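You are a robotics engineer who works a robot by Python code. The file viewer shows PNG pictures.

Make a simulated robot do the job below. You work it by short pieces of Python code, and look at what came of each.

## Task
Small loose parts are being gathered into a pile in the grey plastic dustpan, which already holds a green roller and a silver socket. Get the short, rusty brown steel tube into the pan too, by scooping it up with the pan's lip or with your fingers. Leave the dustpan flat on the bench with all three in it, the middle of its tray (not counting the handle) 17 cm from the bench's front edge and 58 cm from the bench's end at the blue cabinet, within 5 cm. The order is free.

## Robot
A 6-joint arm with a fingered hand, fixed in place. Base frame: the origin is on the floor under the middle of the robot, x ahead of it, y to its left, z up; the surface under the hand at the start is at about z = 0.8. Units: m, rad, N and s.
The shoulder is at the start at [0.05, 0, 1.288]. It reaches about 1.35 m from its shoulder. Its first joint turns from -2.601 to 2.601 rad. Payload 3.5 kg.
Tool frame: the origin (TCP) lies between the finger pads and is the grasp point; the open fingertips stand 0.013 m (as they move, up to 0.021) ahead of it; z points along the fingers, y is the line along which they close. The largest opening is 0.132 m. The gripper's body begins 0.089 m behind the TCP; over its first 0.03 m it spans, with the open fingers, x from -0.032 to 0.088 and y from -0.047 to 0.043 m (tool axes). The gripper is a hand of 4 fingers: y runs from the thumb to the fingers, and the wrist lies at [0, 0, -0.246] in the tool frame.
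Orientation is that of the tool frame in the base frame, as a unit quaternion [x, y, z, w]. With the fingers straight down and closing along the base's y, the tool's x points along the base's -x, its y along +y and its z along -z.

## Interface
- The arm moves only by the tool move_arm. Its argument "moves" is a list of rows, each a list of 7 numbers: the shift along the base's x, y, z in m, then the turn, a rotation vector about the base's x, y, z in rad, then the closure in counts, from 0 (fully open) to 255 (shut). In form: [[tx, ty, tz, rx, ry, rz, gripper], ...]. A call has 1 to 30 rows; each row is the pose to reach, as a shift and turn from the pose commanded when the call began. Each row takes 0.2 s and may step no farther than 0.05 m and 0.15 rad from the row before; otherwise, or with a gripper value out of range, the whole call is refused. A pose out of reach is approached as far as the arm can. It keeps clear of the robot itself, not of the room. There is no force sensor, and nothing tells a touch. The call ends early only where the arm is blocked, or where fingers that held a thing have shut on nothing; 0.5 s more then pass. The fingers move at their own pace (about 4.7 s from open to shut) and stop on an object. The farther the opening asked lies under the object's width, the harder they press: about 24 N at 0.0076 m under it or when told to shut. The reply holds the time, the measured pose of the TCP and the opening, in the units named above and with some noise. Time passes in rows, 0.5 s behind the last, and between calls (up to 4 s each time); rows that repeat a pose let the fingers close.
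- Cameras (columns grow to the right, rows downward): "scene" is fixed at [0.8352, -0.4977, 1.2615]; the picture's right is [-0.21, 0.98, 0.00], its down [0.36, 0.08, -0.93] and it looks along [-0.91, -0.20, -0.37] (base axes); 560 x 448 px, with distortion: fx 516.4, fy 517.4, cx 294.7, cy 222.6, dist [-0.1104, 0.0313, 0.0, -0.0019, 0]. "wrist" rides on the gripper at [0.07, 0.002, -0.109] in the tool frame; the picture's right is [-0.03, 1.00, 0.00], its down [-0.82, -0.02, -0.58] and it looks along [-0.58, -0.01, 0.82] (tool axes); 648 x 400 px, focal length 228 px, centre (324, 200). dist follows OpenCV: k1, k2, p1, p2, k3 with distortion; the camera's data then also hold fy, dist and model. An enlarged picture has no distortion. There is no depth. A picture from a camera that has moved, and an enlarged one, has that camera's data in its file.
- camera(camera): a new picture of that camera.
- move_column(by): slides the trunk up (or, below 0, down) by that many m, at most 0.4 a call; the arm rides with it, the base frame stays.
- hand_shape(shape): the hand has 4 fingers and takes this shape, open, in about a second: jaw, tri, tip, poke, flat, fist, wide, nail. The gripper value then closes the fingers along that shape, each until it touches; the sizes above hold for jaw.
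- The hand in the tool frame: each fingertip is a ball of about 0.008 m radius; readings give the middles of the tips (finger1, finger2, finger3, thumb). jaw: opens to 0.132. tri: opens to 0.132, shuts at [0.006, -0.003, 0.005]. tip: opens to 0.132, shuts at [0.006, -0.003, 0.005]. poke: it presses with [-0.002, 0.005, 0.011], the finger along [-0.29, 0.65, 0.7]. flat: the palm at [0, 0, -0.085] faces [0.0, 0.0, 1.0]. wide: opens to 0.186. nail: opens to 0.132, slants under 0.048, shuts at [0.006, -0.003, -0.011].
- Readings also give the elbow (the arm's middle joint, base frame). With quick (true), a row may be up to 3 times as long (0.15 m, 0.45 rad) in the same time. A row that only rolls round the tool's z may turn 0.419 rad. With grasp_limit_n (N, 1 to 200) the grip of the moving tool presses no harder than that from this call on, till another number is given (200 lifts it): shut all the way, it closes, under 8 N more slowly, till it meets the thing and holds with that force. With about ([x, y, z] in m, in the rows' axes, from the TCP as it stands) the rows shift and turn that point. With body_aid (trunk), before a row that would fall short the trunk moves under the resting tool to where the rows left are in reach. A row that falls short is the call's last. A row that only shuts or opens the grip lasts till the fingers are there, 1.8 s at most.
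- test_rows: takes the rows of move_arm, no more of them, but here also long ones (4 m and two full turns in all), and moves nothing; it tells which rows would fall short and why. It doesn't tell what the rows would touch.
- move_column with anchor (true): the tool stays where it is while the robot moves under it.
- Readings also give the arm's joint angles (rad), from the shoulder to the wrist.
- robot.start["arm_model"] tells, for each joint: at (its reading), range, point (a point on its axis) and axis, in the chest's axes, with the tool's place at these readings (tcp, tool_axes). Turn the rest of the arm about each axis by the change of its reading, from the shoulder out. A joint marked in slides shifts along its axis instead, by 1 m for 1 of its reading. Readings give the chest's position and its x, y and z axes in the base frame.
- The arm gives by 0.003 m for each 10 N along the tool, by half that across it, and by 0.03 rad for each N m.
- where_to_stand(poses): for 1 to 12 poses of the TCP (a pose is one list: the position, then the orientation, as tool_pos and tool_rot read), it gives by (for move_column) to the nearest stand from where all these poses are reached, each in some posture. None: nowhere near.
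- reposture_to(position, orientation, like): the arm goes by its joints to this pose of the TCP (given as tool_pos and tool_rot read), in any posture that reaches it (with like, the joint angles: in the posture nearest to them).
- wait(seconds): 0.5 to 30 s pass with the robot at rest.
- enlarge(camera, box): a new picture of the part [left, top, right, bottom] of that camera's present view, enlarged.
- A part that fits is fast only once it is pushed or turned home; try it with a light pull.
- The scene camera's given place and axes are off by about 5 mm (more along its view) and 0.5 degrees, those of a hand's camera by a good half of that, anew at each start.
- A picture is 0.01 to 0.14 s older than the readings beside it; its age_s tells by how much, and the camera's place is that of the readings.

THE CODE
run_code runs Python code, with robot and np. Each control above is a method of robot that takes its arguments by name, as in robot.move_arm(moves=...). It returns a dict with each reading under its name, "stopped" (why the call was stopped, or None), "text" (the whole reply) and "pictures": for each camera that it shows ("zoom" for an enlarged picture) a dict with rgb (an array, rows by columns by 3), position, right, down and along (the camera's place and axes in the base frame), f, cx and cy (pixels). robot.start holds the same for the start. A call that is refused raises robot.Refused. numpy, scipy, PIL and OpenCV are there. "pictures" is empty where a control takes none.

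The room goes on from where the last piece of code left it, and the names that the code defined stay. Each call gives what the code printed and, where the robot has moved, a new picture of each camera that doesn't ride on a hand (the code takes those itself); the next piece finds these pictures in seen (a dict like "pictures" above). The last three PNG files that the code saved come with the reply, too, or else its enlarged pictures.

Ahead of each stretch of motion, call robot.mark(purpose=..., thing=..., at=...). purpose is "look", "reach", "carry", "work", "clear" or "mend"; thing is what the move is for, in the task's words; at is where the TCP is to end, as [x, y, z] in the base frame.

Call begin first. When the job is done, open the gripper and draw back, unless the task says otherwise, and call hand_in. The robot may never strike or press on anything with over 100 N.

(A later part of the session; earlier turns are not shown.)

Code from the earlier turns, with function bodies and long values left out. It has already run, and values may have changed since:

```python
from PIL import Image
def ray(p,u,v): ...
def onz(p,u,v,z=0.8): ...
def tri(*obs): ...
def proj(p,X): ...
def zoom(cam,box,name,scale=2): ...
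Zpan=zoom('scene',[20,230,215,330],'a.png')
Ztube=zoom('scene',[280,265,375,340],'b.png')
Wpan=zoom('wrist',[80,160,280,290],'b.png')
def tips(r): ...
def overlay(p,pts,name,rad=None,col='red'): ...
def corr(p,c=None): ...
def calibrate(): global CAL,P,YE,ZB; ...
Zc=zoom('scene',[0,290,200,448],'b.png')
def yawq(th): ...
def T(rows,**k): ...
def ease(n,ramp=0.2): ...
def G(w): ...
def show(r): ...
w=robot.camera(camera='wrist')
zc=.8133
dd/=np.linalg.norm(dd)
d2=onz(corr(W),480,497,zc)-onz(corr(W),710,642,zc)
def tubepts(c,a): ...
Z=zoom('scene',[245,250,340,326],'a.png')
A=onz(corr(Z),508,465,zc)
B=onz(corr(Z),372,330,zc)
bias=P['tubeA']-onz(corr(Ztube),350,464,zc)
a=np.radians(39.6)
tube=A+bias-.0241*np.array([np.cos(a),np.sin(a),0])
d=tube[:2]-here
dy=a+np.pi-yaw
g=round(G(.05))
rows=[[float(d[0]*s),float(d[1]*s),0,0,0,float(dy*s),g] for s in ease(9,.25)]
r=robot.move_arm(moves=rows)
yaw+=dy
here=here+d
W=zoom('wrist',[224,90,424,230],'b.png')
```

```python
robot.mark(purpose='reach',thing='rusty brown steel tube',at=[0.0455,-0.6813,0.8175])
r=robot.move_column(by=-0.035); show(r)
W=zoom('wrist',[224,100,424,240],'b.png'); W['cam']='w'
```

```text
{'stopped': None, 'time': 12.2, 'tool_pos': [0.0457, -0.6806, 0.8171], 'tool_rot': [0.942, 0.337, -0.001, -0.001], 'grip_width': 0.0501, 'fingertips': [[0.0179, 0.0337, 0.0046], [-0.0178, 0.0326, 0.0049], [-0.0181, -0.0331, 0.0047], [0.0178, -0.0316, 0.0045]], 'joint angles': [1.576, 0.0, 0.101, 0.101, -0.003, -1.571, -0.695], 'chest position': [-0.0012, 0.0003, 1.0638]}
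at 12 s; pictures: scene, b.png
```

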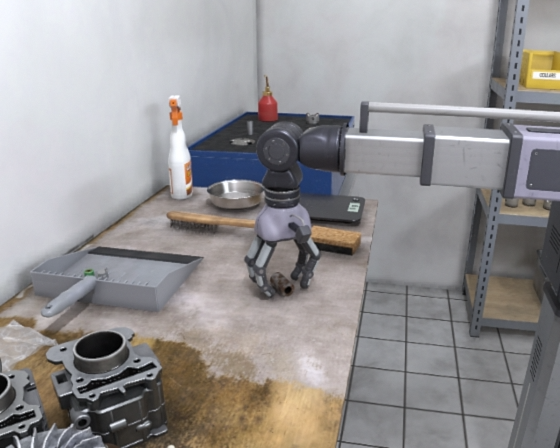

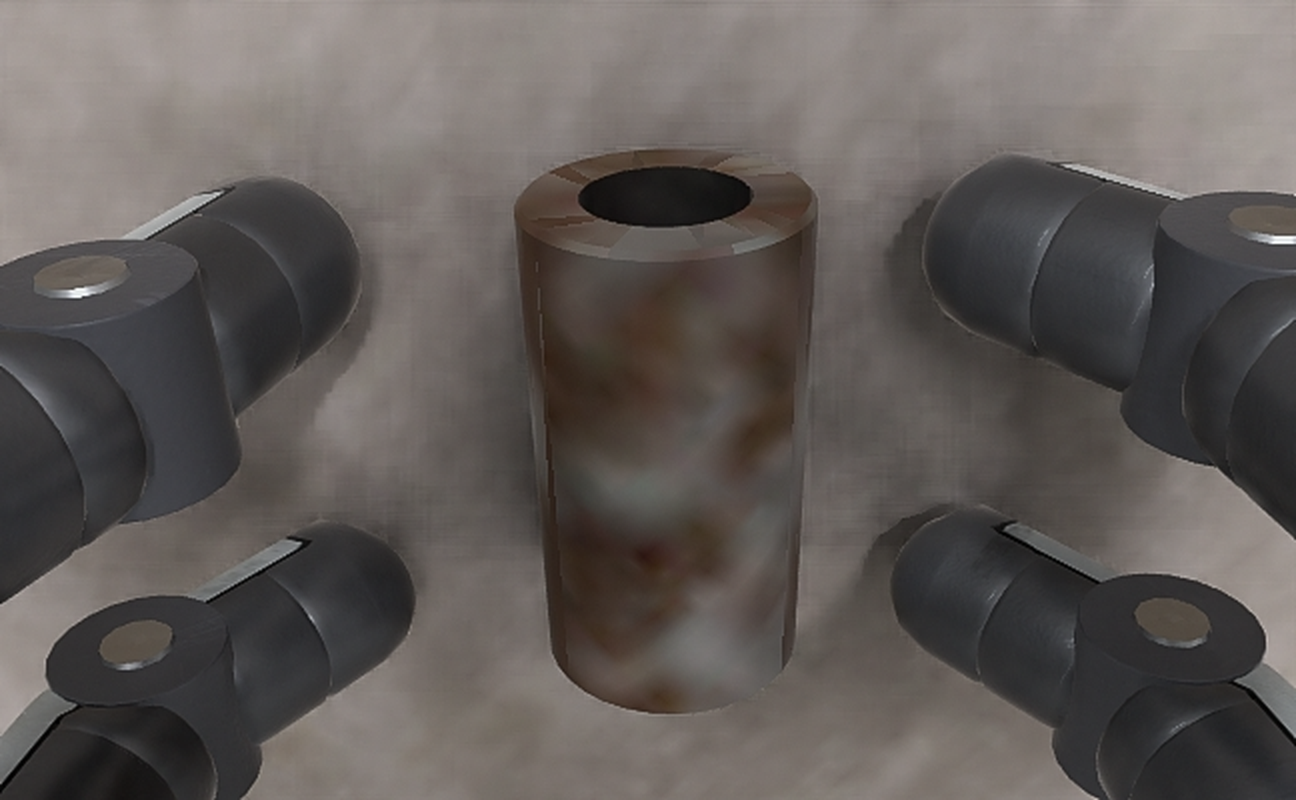

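```python
r=robot.move_arm(moves=[[0,0,0,0,0,0,255]],grasp_limit_n=15); show(r)
if 0.021<r['grip_width']<0.028:
    robot.mark(purpose='carry',thing='rusty brown steel tube',at=[0.0455,-0.681,0.882])
    r=robot.move_column(by=0.065); show(r)
W=zoom('wrist',[224,100,424,240],'b.png'); W['cam']='w'
Zp=zoom('scene',[55,245,150,321],'a.png'); Zp['cam']='s'
```

```text
{'stopped': None, 'time': 14.1, 'tool_pos': [0.0457, -0.6807, 0.8171], 'tool_rot': [0.942, 0.337, -0.001, -0.001], 'grip_width': 0.0216, 'fingertips': [[0.018, 0.0175, 0.005], [-0.0183, 0.0175, 0.0052], [-0.0186, -0.018, 0.0052], [0.018, -0.0171, 0.0054]], 'joint angles': [1.576, 0.0, 0.101, 0.101, -0.003, -1.571, -0.695], 'chest position': [-0.0012, 0.0003, 1.0638]}
{'stopped': None, 'time': 15.1, 'tool_pos': [0.0447, -0.6807, 0.884], 'tool_rot': [0.942, 0.337, -0.001, -0.001], 'grip_width': 0.0216, 'fingertips': [[0.018, 0.0175, 0.005], [-0.0183, 0.0175, 0.0052], [-0.0186, -0.018, 0.0052], [0.018, -0.0171, 0.0054]], 'joint angles': [1.578, 0.0, 0.101, 0.101, -0.003, -1.571, -0.695], 'chest position': [0.0008, -0.0, 1.1308]}
at 15 s; pictures: scene, b.png, a.png
```

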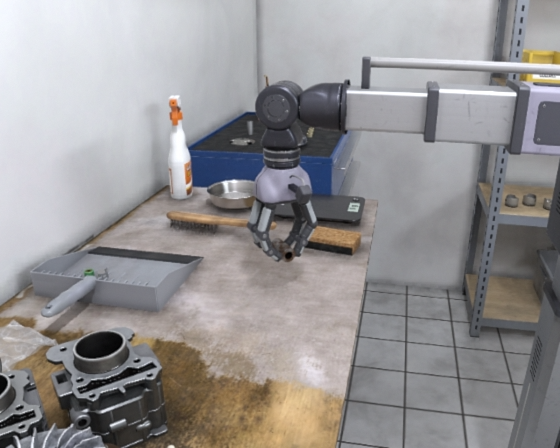

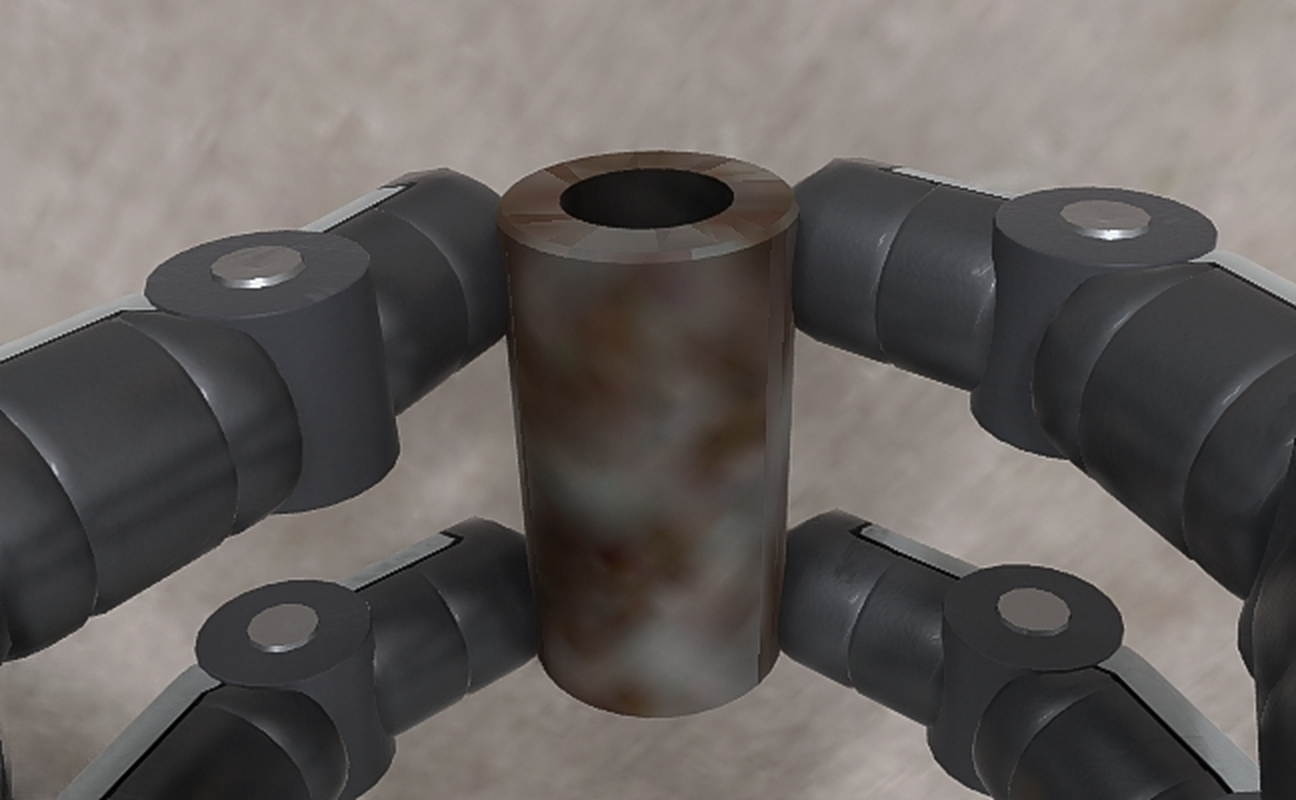

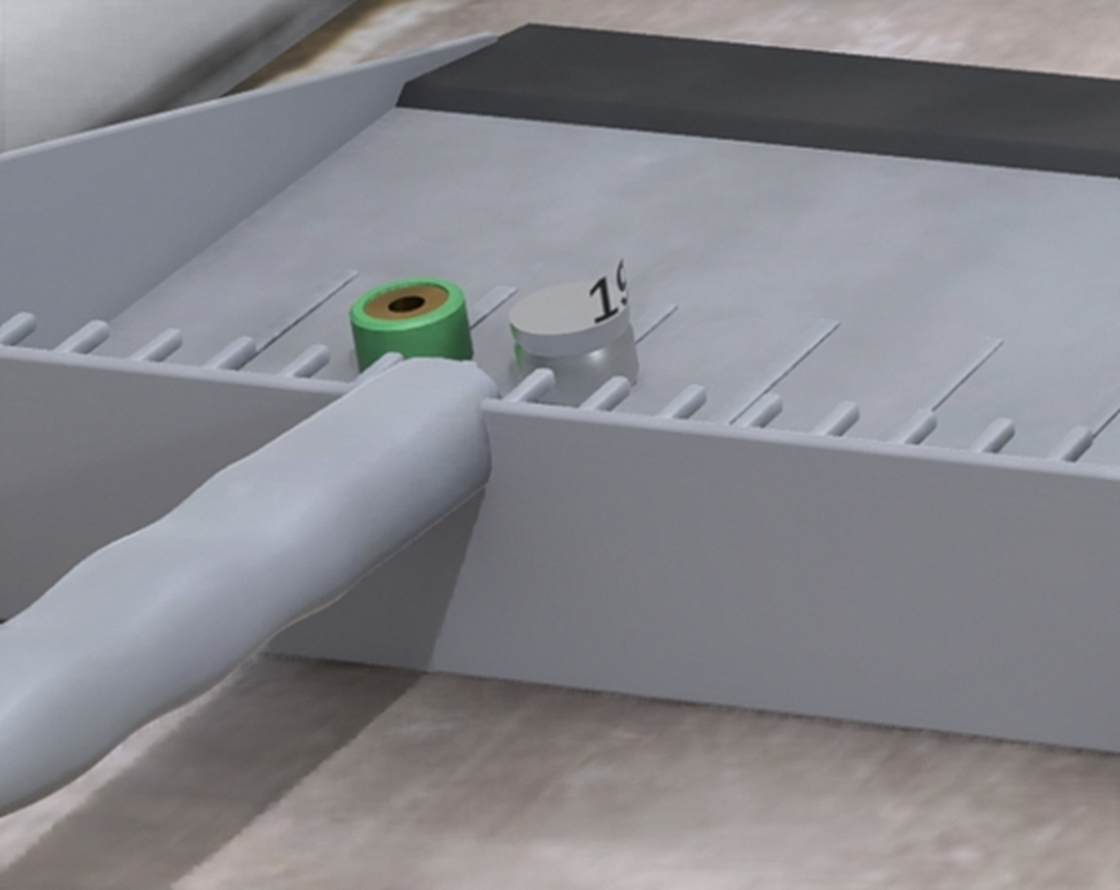

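```python
c=corr(Zp)
print([onz(c,u,v,.8035) for u,v in((352,273),(507,289),(670,306),(831,322),(995,340))])
print('rib',tri((corr(Zpan),778,416),(corr(Wpan),968,381)),tri((corr(Zpan),696,408),(corr(Wpan),876,383)))
print('lipf now',onz(c,529,24,.8005))
goal=np.array([.092,-.944]); d=goal-np.array([.0452,-.6808]); dy=np.pi-yaw
rows=[[float(d[0]*s),float(d[1]*s),0,0,0,float(dy*s),255] for s in ease(12,.3)]
T(rows)
robot.mark(purpose='carry',thing='rusty brown steel tube',at=[.092,-.944,0.821])
r=robot.move_arm(moves=rows); show(r); yaw=np.pi
W2=robot.camera(camera='wrist')['pictures']['wrist']; W2['cam']='w'
Image.fromarray(W2['rgb']).resize((1296,800),Image.LANCZOS).save('w.png')
Z=zoom('scene',[20,200,215,330],'a.png'); Z['cam']='s'
```

```text
[array([ 0.0528, -1.0778,  0.8035]), array([ 0.0525, -1.0486,  0.8035]), array([ 0.0523, -1.0183,  0.8035]), array([ 0.0518, -0.9888,  0.8035]), array([ 0.0518, -0.9587,  0.8035])]
rib (array([ 0.0607, -0.9128,  0.8031]), [0.0122, 0.0122]) (array([ 0.0612, -0.9432,  0.8026]), [0.0119, 0.0119])
lipf now [-0.0513 -1.108   0.8005]
every row is in reach
{'stopped': None, 'time': 18.0, 'tool_pos': [0.0923, -0.944, 0.8832], 'tool_rot': [1.0, -0.001, -0.002, 0.0], 'grip_width': 0.0216, 'fingertips': [[0.018, 0.0175, 0.005], [-0.0183, 0.0175, 0.0052], [-0.0186, -0.018, 0.0052], [0.018, -0.0171, 0.0054]], 'joint angles': [1.525, 0.0, 0.232, 0.232, -0.003, -1.573, 0.049], 'chest position': [-0.0006, 0.0001, 1.1299]}
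at 18 s; pictures: scene, w.png, a.png
```

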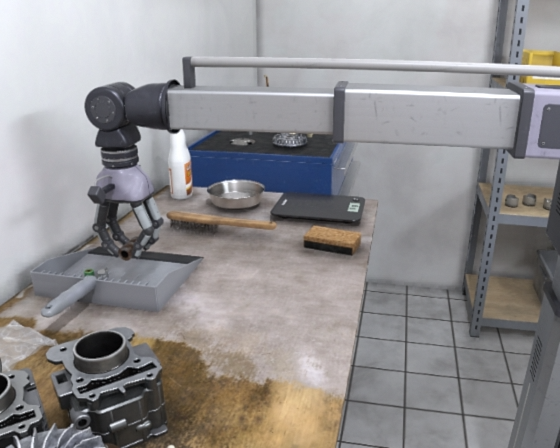

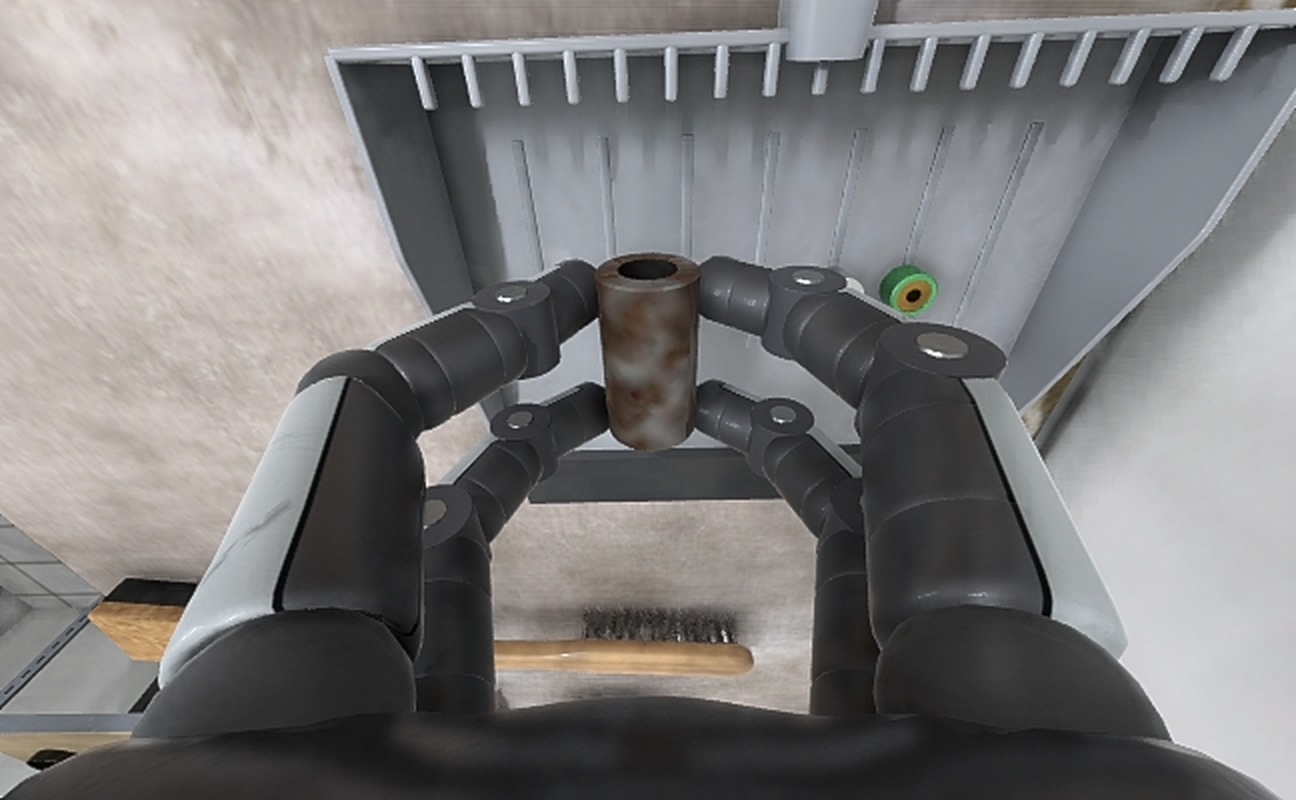

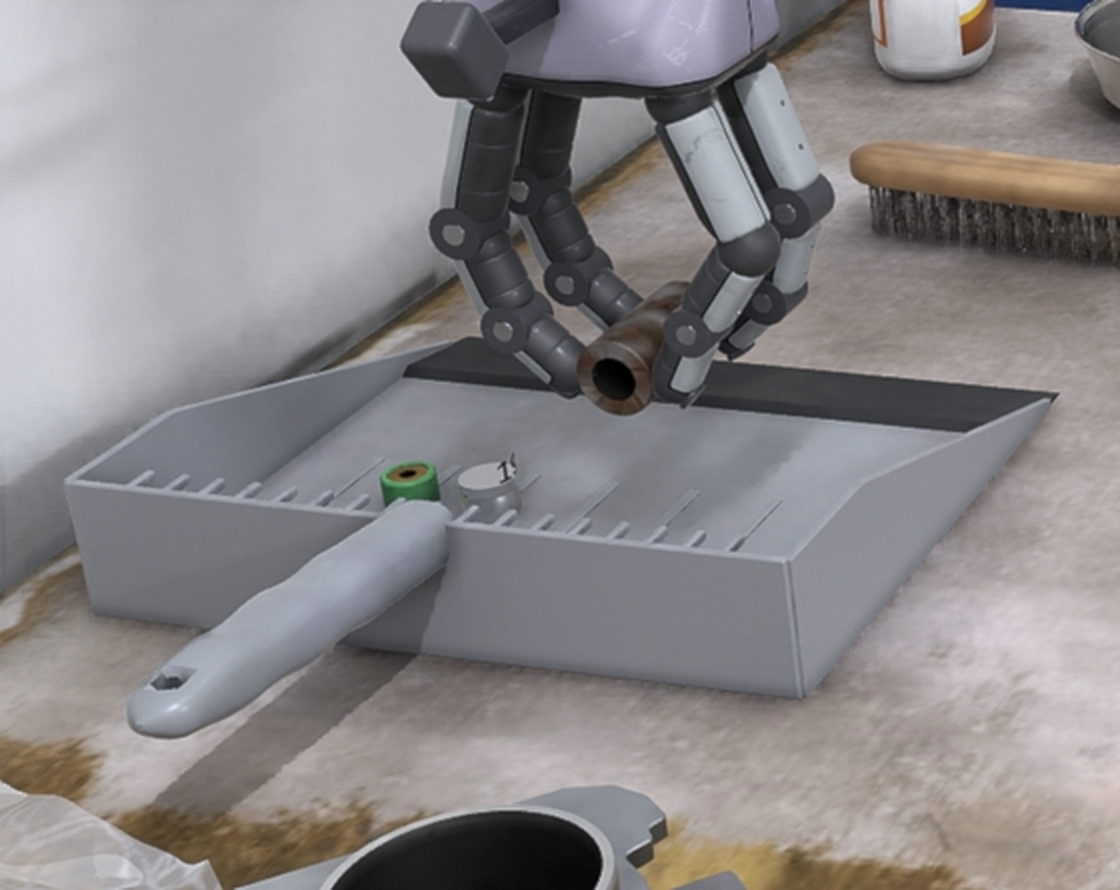

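```python
c2=corr(W2); h=lambda u,v:(u/2-.25,v/2-.25)
print(tri((c2,*h(958,323)),(corr(Zp),352,273)),tri((c2,*h(750,346)),(corr(Zp),831,322)))
print(tri((c2,*h(517,141)),(corr(Wpan),1030,560)),tri((c2,*h(604,137)),(corr(Wpan),946,562)))
print('roller',tri((c2,*h(913,296)),(corr(Zp),406,303)))
print('corner',tri((c2,*h(329,51)),(corr(Z),790,561)))
print('handle root',onz(c2,*h(826,61),.848),onz(c2,*h(781,5),.842),onz(c2,*h(877,3),.842))
print('socket',onz(corr(Zp),570,308,.818))
print('tube end',tri((c2,*h(647,269)),(corr(Z),614,378)))
```

```text
(array([ 0.064 , -1.0715,  0.8104]), [0.0018, 0.0018]) (array([ 0.0524, -0.9879,  0.8041]), [0.0004, 0.0004])
(array([ 0.1363, -0.8978,  0.8046]), [0.0003, 0.0003]) (array([ 0.1367, -0.9282,  0.8042]), [0.0001, 0.0001])
roller (array([ 0.0788, -1.0488,  0.8141]), [0.0005, 0.0005])
corner (array([ 0.1611, -0.8667,  0.8477]), [0.0002, 0.0002])
handle root [ 0.1556 -0.9877  0.848 ] [ 0.1669 -0.9766  0.842 ] [ 0.1667 -0.9997  0.842 ]
socket [ 0.0812 -1.0174  0.818 ]
tube end (array([ 0.1164, -0.9433,  0.879 ]), [0.0008, 0.0008])
at 18 s; pictures: none, as the robot has not moved
```

```python
r=robot.move_column(by=-0.062); show(r)
robot.mark(purpose='clear',thing='rusty brown steel tube',at=[.092,-.944,0.885])
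r=robot.move_arm(moves=[[0,0,0,0,0,0,round(G(.038))]]); show(r)
W3=robot.camera(camera='wrist')['pictures']['wrist']; W3['cam']='w'
Image.fromarray(W3['rgb']).resize((1296,800),Image.LANCZOS).save('w.png')
Z=zoom('scene',[20,200,215,330],'a.png'); Z['cam']='s'
```

```text
{'stopped': None, 'time': 19.2, 'tool_pos': [0.092, -0.9451, 0.8215], 'tool_rot': [1.0, -0.001, -0.002, 0.001], 'grip_width': 0.0217, 'fingertips': [[0.018, 0.0175, 0.005], [-0.0183, 0.0175, 0.0052], [-0.0186, -0.018, 0.0052], [0.018, -0.0171, 0.0054]], 'joint angles': [1.525, 0.0, 0.234, 0.234, -0.003, -1.571, 0.047], 'chest position': [-0.0008, -0.0001, 1.0668]}
{'stopped': None, 'time': 20.4, 'tool_pos': [0.0919, -0.9451, 0.8216], 'tool_rot': [1.0, -0.001, -0.002, 0.001], 'grip_width': 0.0377, 'fingertips': [[0.0178, 0.0269, 0.0047], [-0.0182, 0.0258, 0.0056], [-0.0182, -0.0271, 0.0051], [0.0183, -0.0266, 0.0054]], 'joint angles': [1.525, 0.0, 0.234, 0.234, -0.003, -1.571, 0.047], 'chest position': [-0.0008, 0.0, 1.0669]}
at 20 s; pictures: scene, w.png, a.png
```

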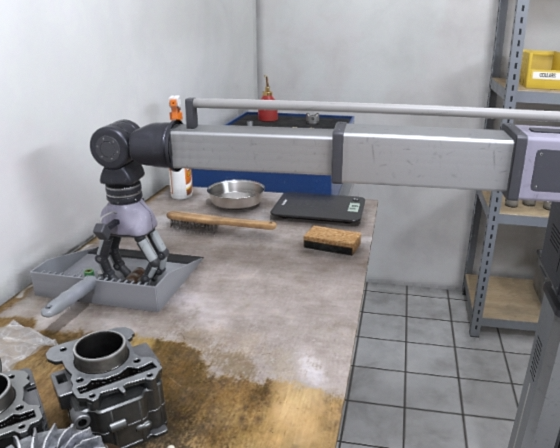

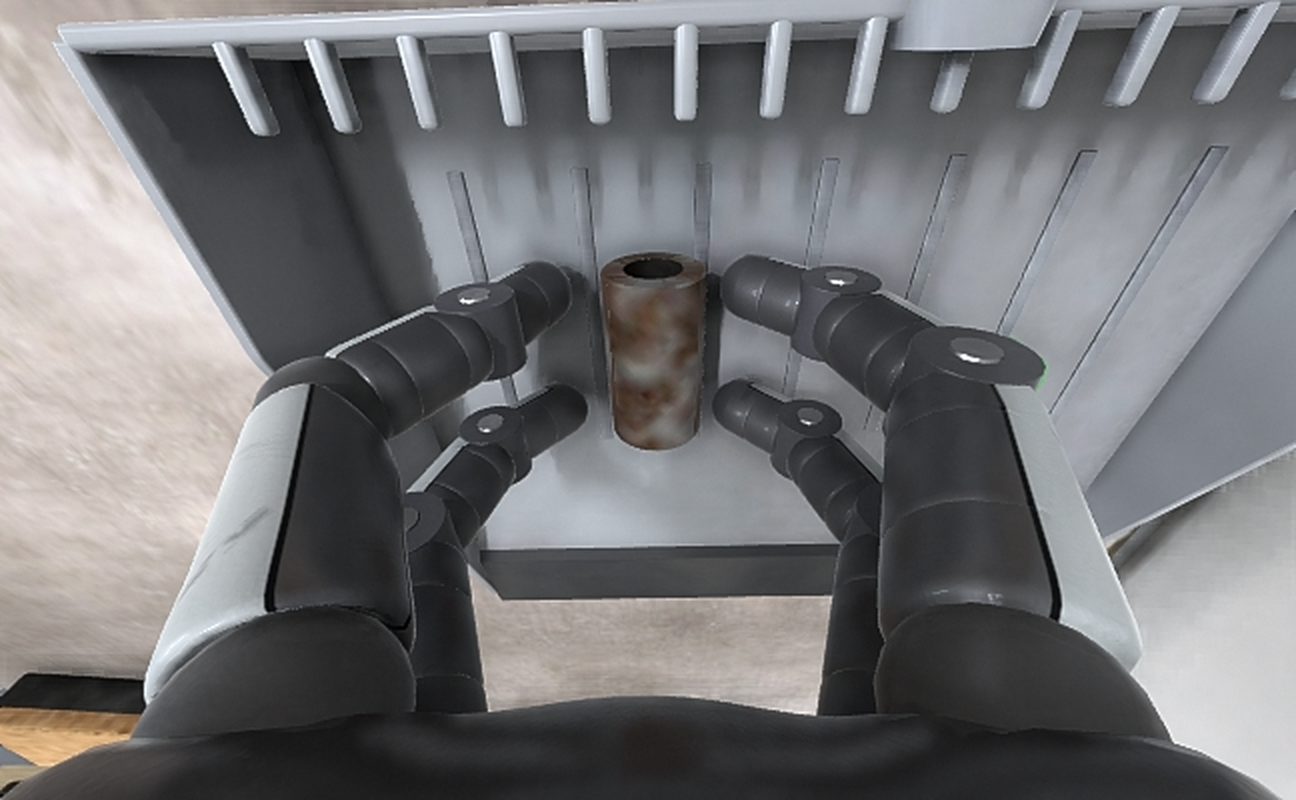

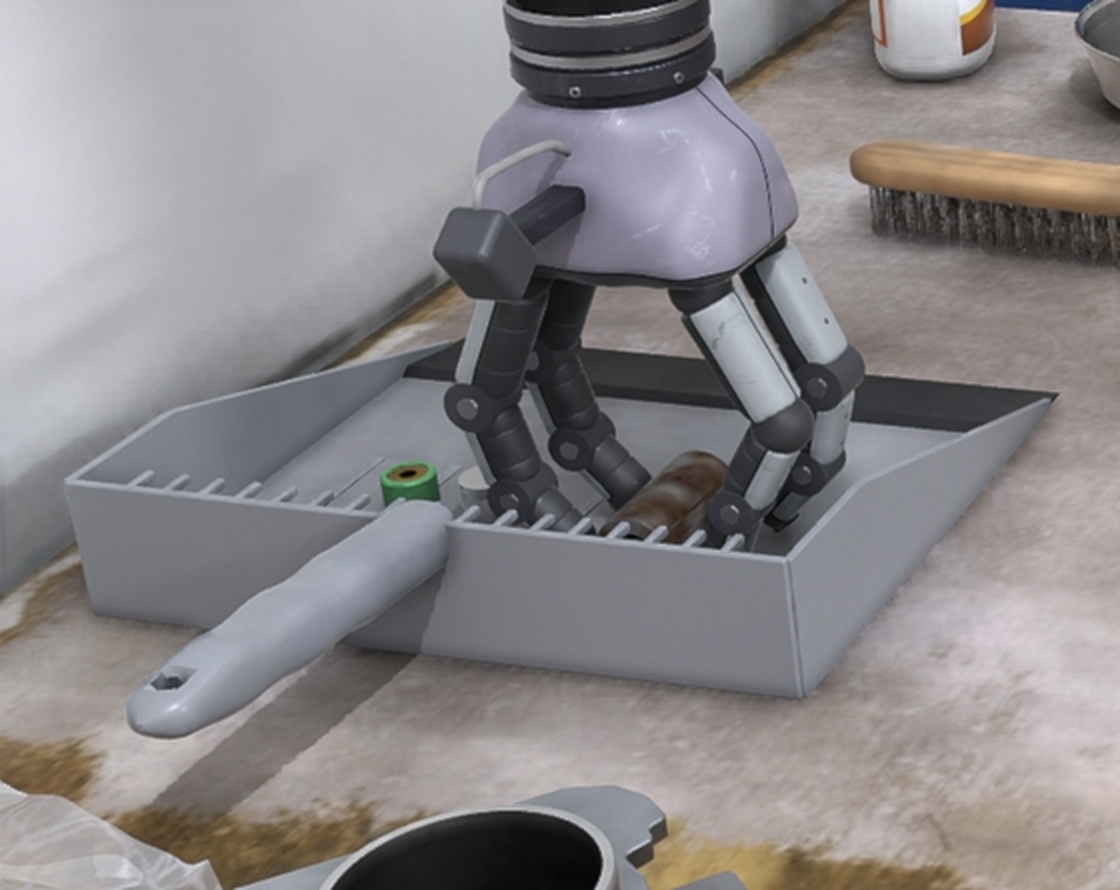

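```python
r=robot.move_column(by=0.065); show(r)
goal=np.array([.195,-.988]); d=goal-np.array([.092,-.9446])
g0=G(.038);g1=G(.05)
rows=[[float(d[0]*s),float(d[1]*s),0,0,0,0,round(g0+(g1-g0)*s)] for s in ease(6,.3)]
robot.mark(purpose='reach',thing='grey plastic dustpan',at=[.195,-.988,0.846])
r=robot.move_arm(moves=rows); show(r)
W4=robot.camera(camera='wrist')['pictures']['wrist']; W4['cam']='w'
Image.fromarray(W4['rgb']).resize((1296,800),Image.LANCZOS).save('w.png')
Z=zoom('scene',[25,255,120,331],'a.png'); Z['cam']='s'
```

```text
{'stopped': None, 'time': 21.6, 'tool_pos': [0.092, -0.9453, 0.8871], 'tool_rot': [1.0, -0.001, -0.002, 0.001], 'grip_width': 0.0379, 'fingertips': [[0.0178, 0.0269, 0.0047], [-0.0182, 0.0258, 0.0056], [-0.0182, -0.0271, 0.0051], [0.0183, -0.0266, 0.0054]], 'joint angles': [1.525, 0.0, 0.234, 0.234, -0.003, -1.571, 0.047], 'chest position': [-0.0011, 0.001, 1.133]}
{'stopped': None, 'time': 23.1, 'tool_pos': [0.1948, -0.9872, 0.8859], 'tool_rot': [1.0, -0.001, -0.003, 0.001], 'grip_width': 0.05, 'fingertips': [[0.0181, 0.0329, 0.005], [-0.0173, 0.0329, 0.0046], [-0.0174, -0.0333, 0.0047], [0.0181, -0.0335, 0.0043]], 'joint angles': [1.424, 0.0, 0.26, 0.26, -0.005, -1.573, 0.148], 'chest position': [0.0001, -0.0006, 1.1332]}
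at 23 s; pictures: scene, w.png, a.png
```

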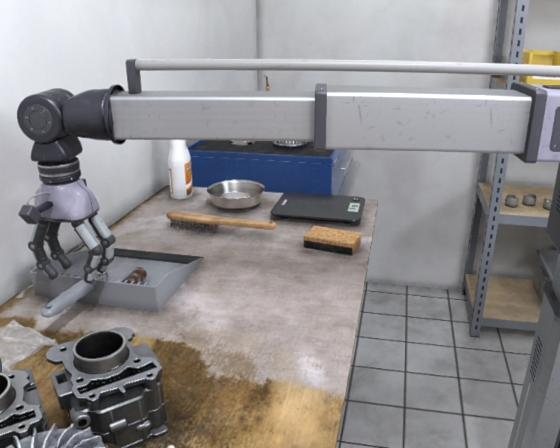

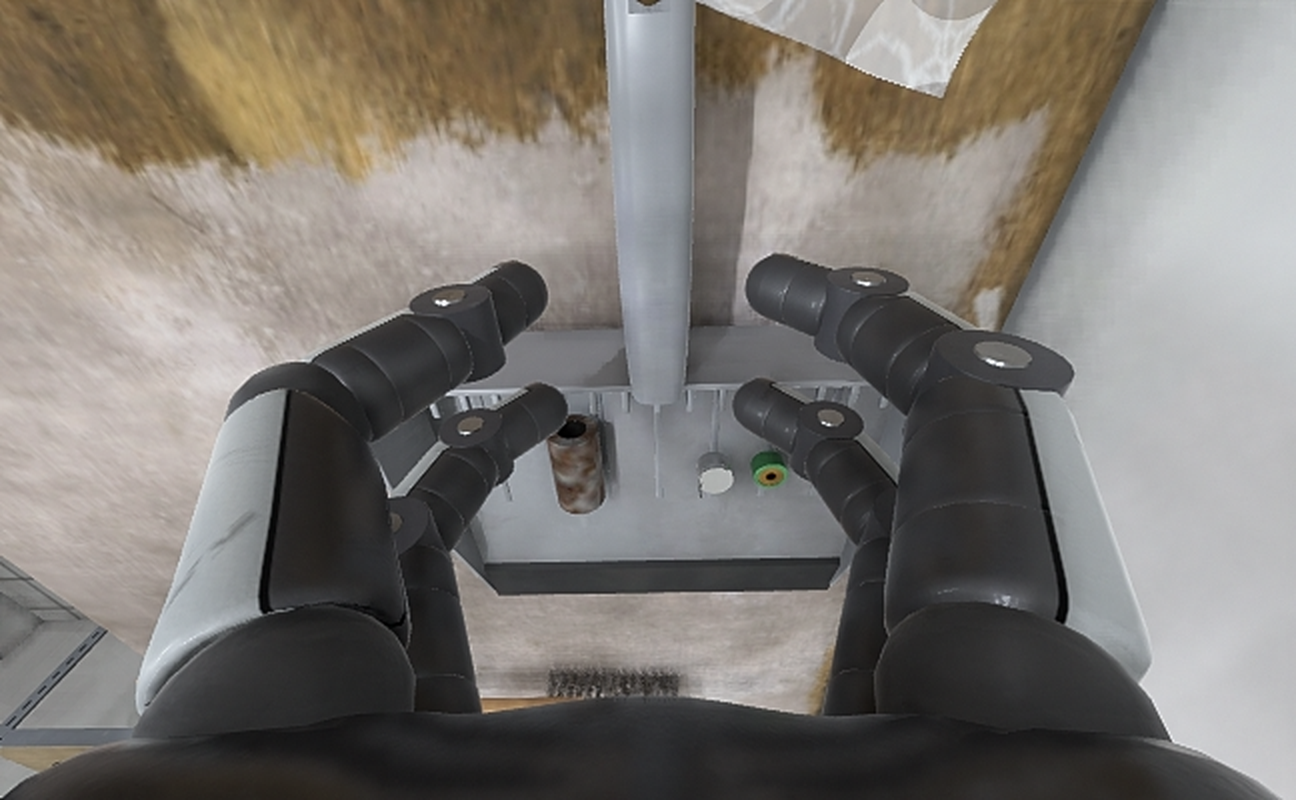

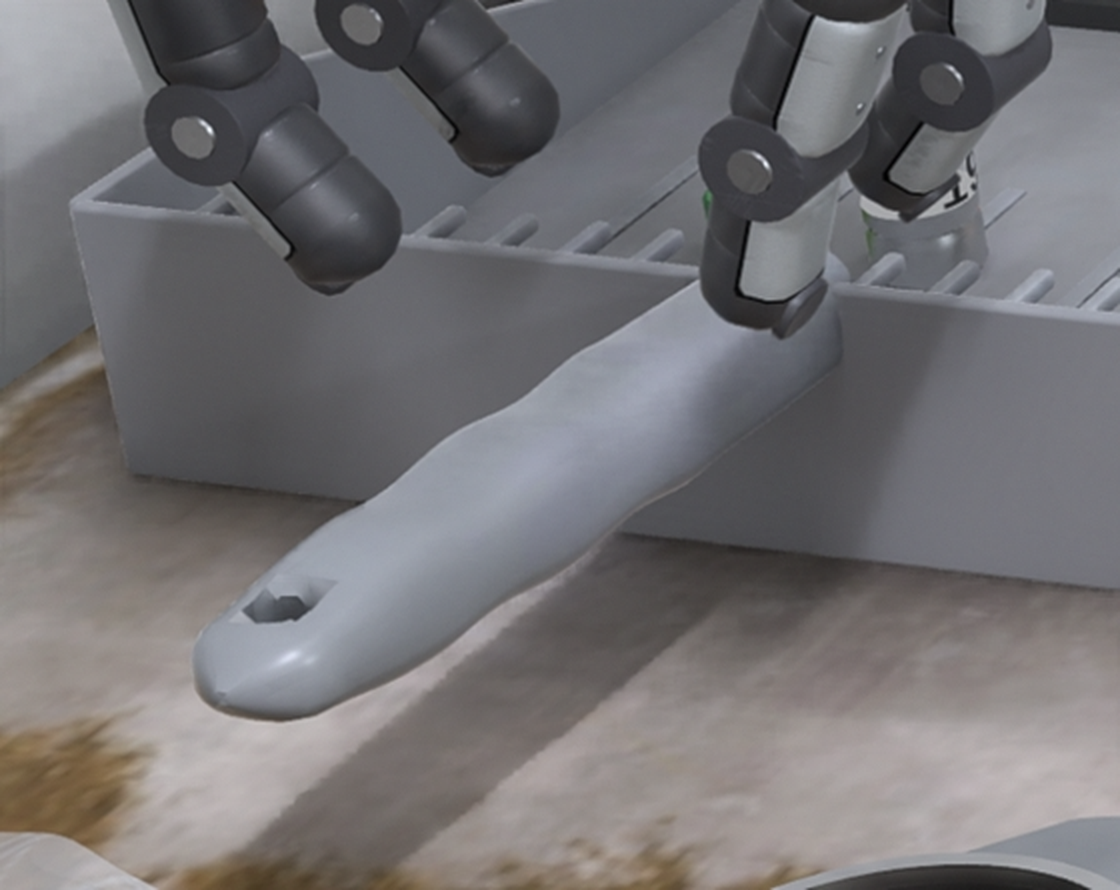

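```python
c=corr(Z)
for uv in ((688,382),(566,466),(445,542),(222,697),(841,335)):
    o,d=ray(c,*uv); print('handle',o+d*(-.9882-o[1])/d[1])
c4=corr(W4)
for uv in ((619,260),(692,260),(627,360),(688,360),(606,20),(696,20)): print(onz(c4,*h(*uv),.846))
print(tri((c4,*h(649,13)),(c,320,580)))
print('bag',onz(c4,*h(942,97),.8),onz(corr(Zc),335,275,.8))
```

```text
handle [ 0.1863 -0.9882  0.8437]
handle [ 0.2155 -0.9882  0.8462]
handle [ 0.2425 -0.9882  0.8496]
handle [ 0.2884 -0.9882  0.8533]
handle [ 0.1489 -0.9882  0.8313]
[ 0.2091 -0.9759  0.846 ]
[ 0.2084 -0.9993  0.846 ]
[ 0.172  -0.9764  0.846 ]
[ 0.1714 -0.9988  0.846 ]
[ 0.2682 -0.9766  0.846 ]
[ 0.2676 -0.9986  0.846 ]
(array([ 0.2682, -0.9871,  0.859 ]), [0.0001, 0.0001])
bag [ 0.2478 -1.089   0.8   ] [ 0.2725 -0.9898  0.8   ]
at 23 s; pictures: none, as the robot has not moved
```

```python
robot.mark(purpose='reach',thing='grey plastic dustpan',at=[.195,-.988,0.8485])
r=robot.move_column(by=-0.038); show(r)
W5=robot.camera(camera='wrist')['pictures']['wrist']; W5['cam']='w'
Image.fromarray(W5['rgb']).resize((1296,800),Image.LANCZOS).save('w.png')
Z=zoom('scene',[25,255,120,331],'a.png'); Z['cam']='s'
```

```text
{'stopped': None, 'time': 24.2, 'tool_pos': [0.1961, -0.9874, 0.8483], 'tool_rot': [1.0, -0.001, -0.002, 0.001], 'grip_width': 0.05, 'fingertips': [[0.0181, 0.0329, 0.005], [-0.0173, 0.0329, 0.0046], [-0.0174, -0.0333, 0.0047], [0.0181, -0.0335, 0.0043]], 'joint angles': [1.424, 0.0, 0.258, 0.258, -0.003, -1.571, 0.148], 'chest position': [0.001, -0.0003, 1.0929]}
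at 24 s; pictures: scene, w.png, a.png
```

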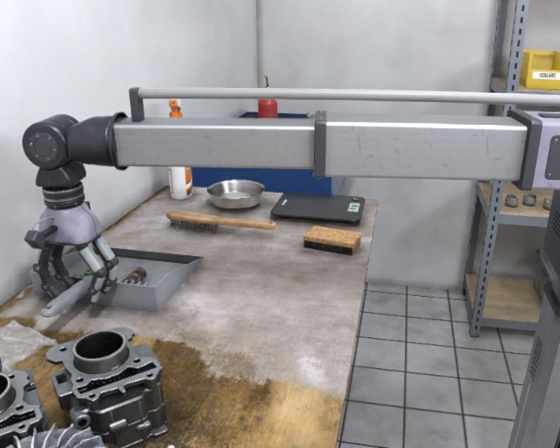

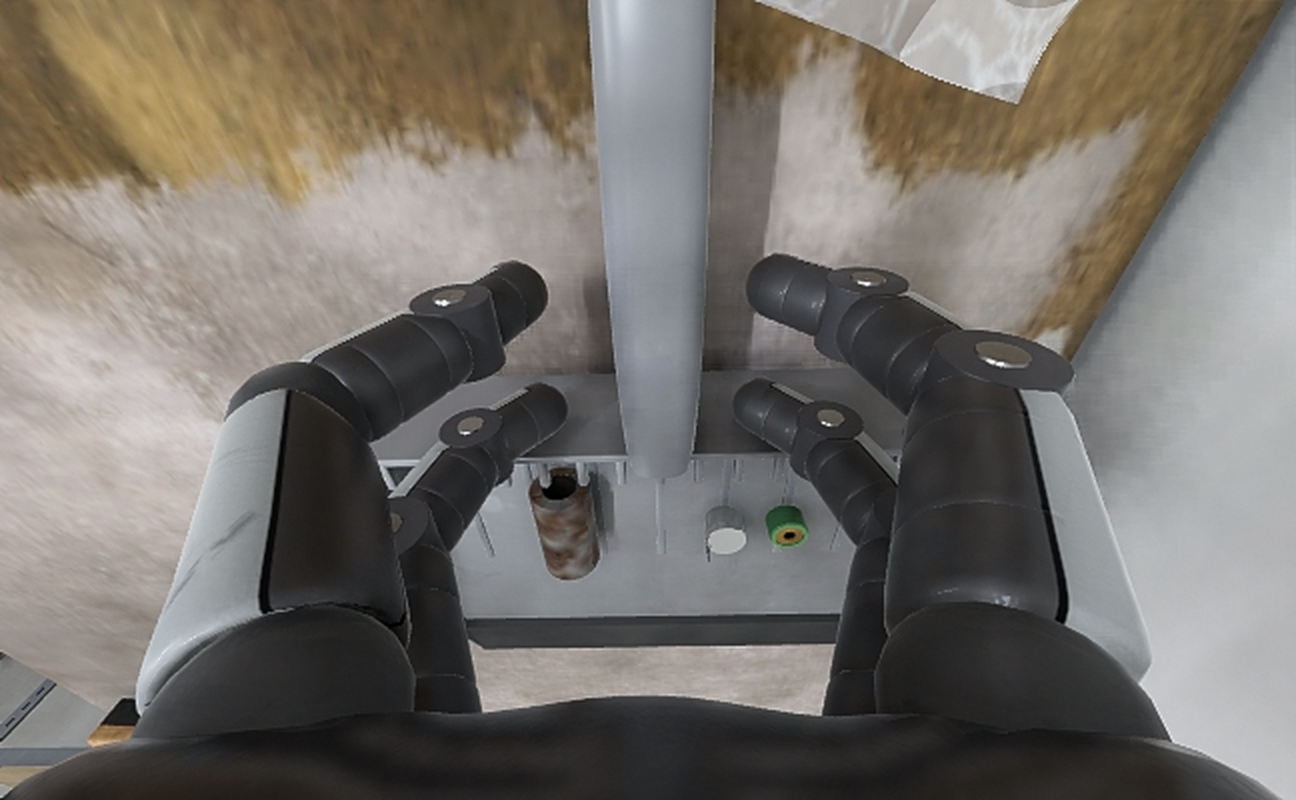

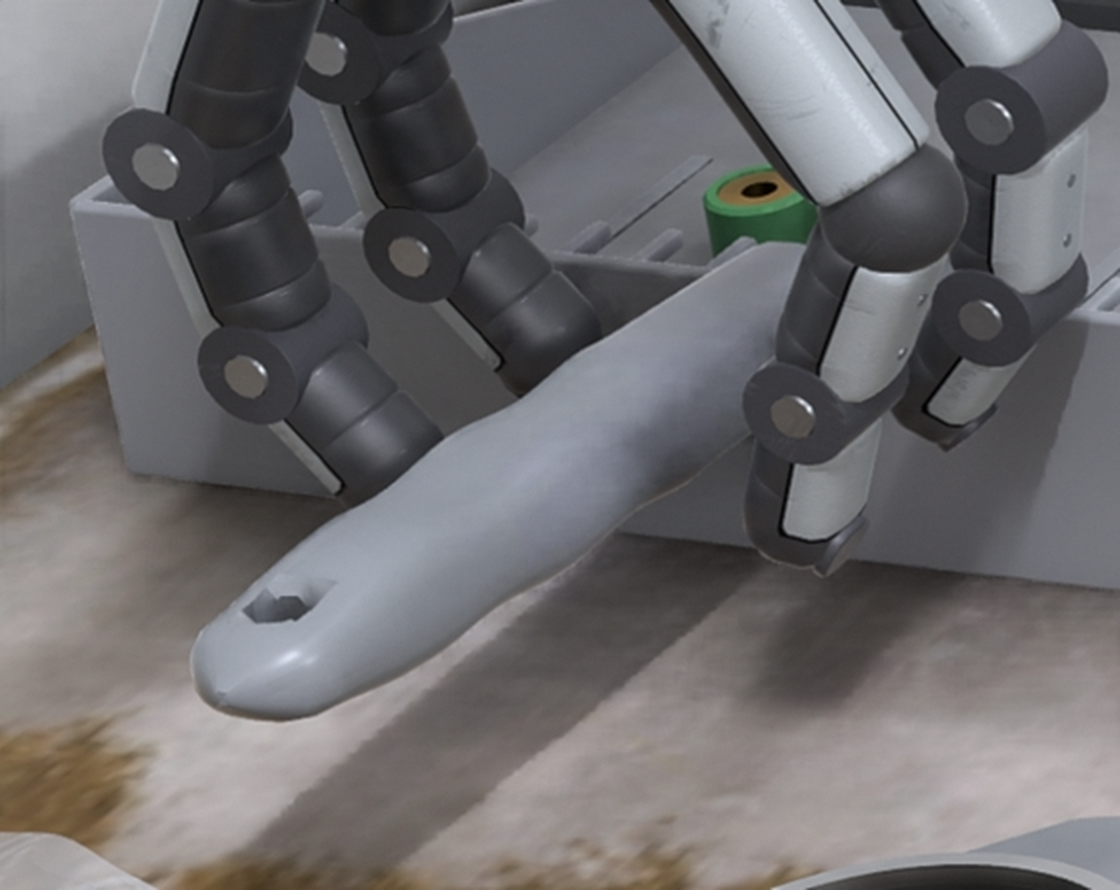

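```python
r=robot.move_arm(moves=[[0,0,0,0,0,0,255]],grasp_limit_n=22); show(r)
W6=robot.camera(camera='wrist')['pictures']['wrist']; W6['cam']='w'
Image.fromarray(W6['rgb']).resize((1296,800),Image.LANCZOS).save('w.png')
Z=zoom('scene',[20,200,215,330],'a.png'); Z['cam']='s'
D=np.array([.0433,.280])
rows=[[float(D[0]*s**4),float(D[1]*s),0,0,0,0,255] for s in ease(28,.4)]
T(rows)
```

```text
{'stopped': None, 'time': 26.3, 'tool_pos': [0.1961, -0.9877, 0.848], 'tool_rot': [1.0, -0.001, -0.001, 0.001], 'grip_width': 0.0181, 'fingertips': [[0.0177, 0.0161, 0.0045], [-0.0185, 0.017, 0.0051], [-0.0183, -0.015, 0.0037], [0.0184, -0.0149, 0.004]], 'joint angles': [1.424, 0.0, 0.258, 0.258, -0.002, -1.571, 0.148], 'chest position': [0.001, -0.0006, 1.0929]}
every row is in reach
at 26 s; pictures: scene, w.png, a.png
```

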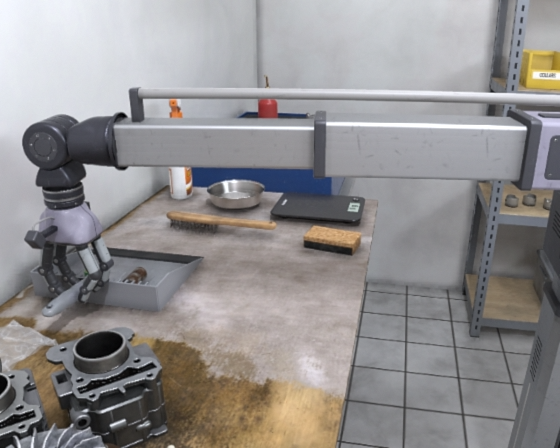

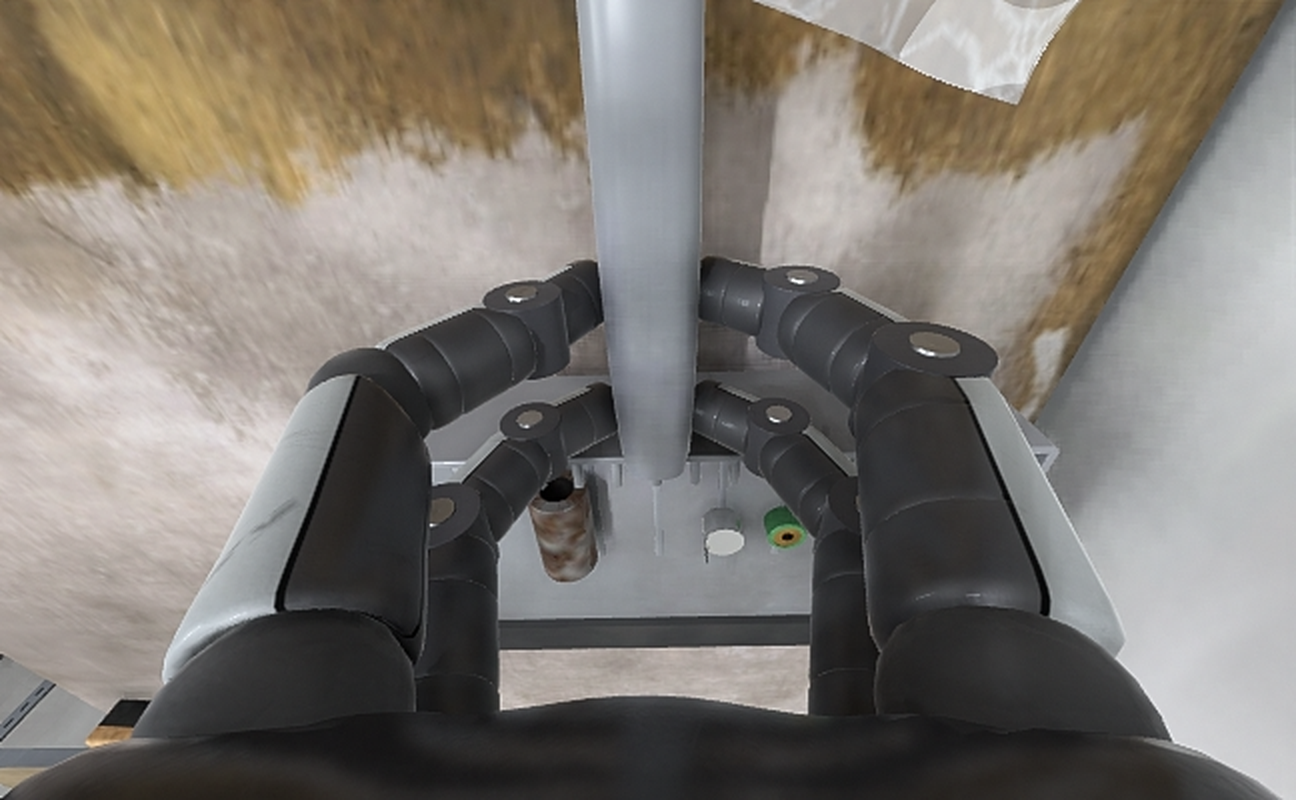

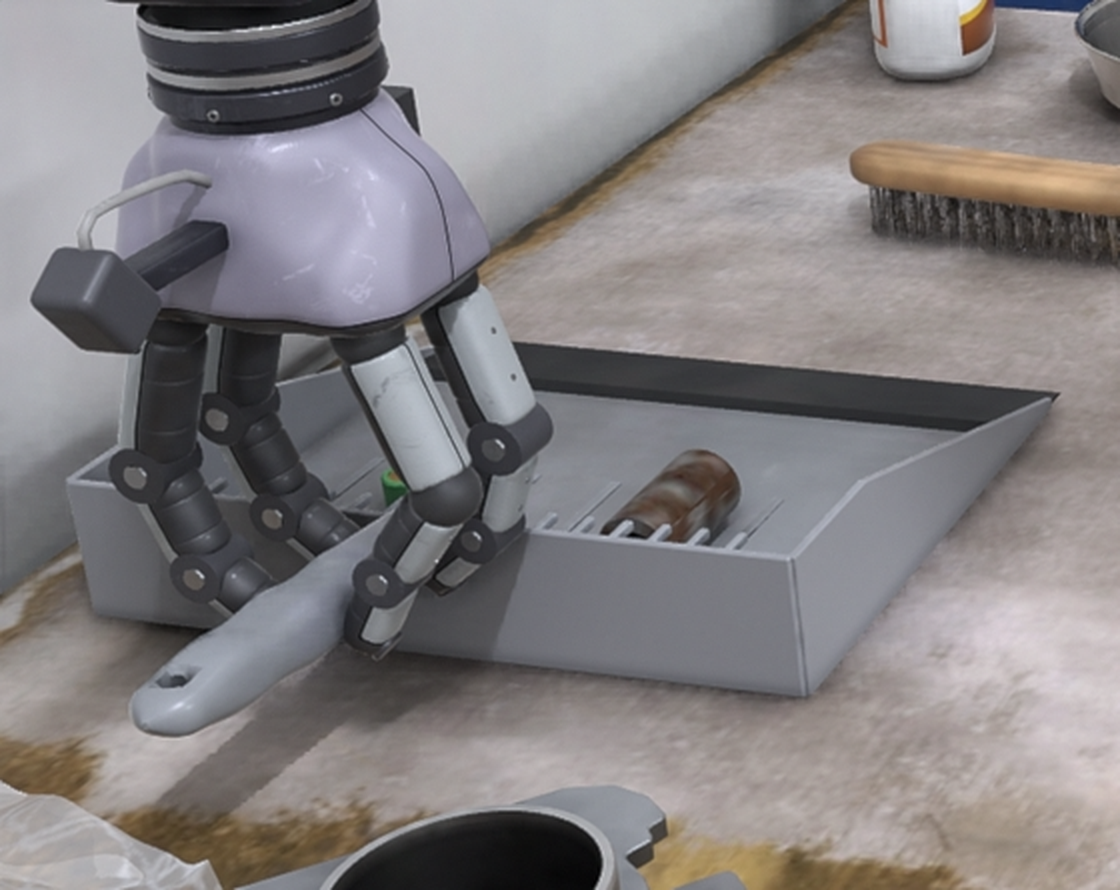

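```python
robot.mark(purpose='carry',thing='grey plastic dustpan',at=[.239,-.708,0.848])
r=robot.move_arm(moves=rows); show(r)
W7=robot.camera(camera='wrist')['pictures']['wrist']; W7['cam']='w'
Image.fromarray(W7['rgb']).resize((1296,800),Image.LANCZOS).save('w.png')
Z=zoom('scene',[140,230,375,410],'a.png'); Z['cam']='s'
```

```text
{'stopped': None, 'time': 32.2, 'tool_pos': [0.2385, -0.7091, 0.847], 'tool_rot': [1.0, 0.001, 0.0, 0.0], 'grip_width': 0.0181, 'fingertips': [[0.0177, 0.0161, 0.0045], [-0.0185, 0.017, 0.0051], [-0.0186, -0.0141, 0.004], [0.0184, -0.0149, 0.004]], 'joint angles': [1.311, 0.0, 0.126, 0.126, 0.0, -1.571, 0.258], 'chest position': [0.001, -0.0006, 1.0929]}
at 32 s; pictures: scene, w.png, a.png
```

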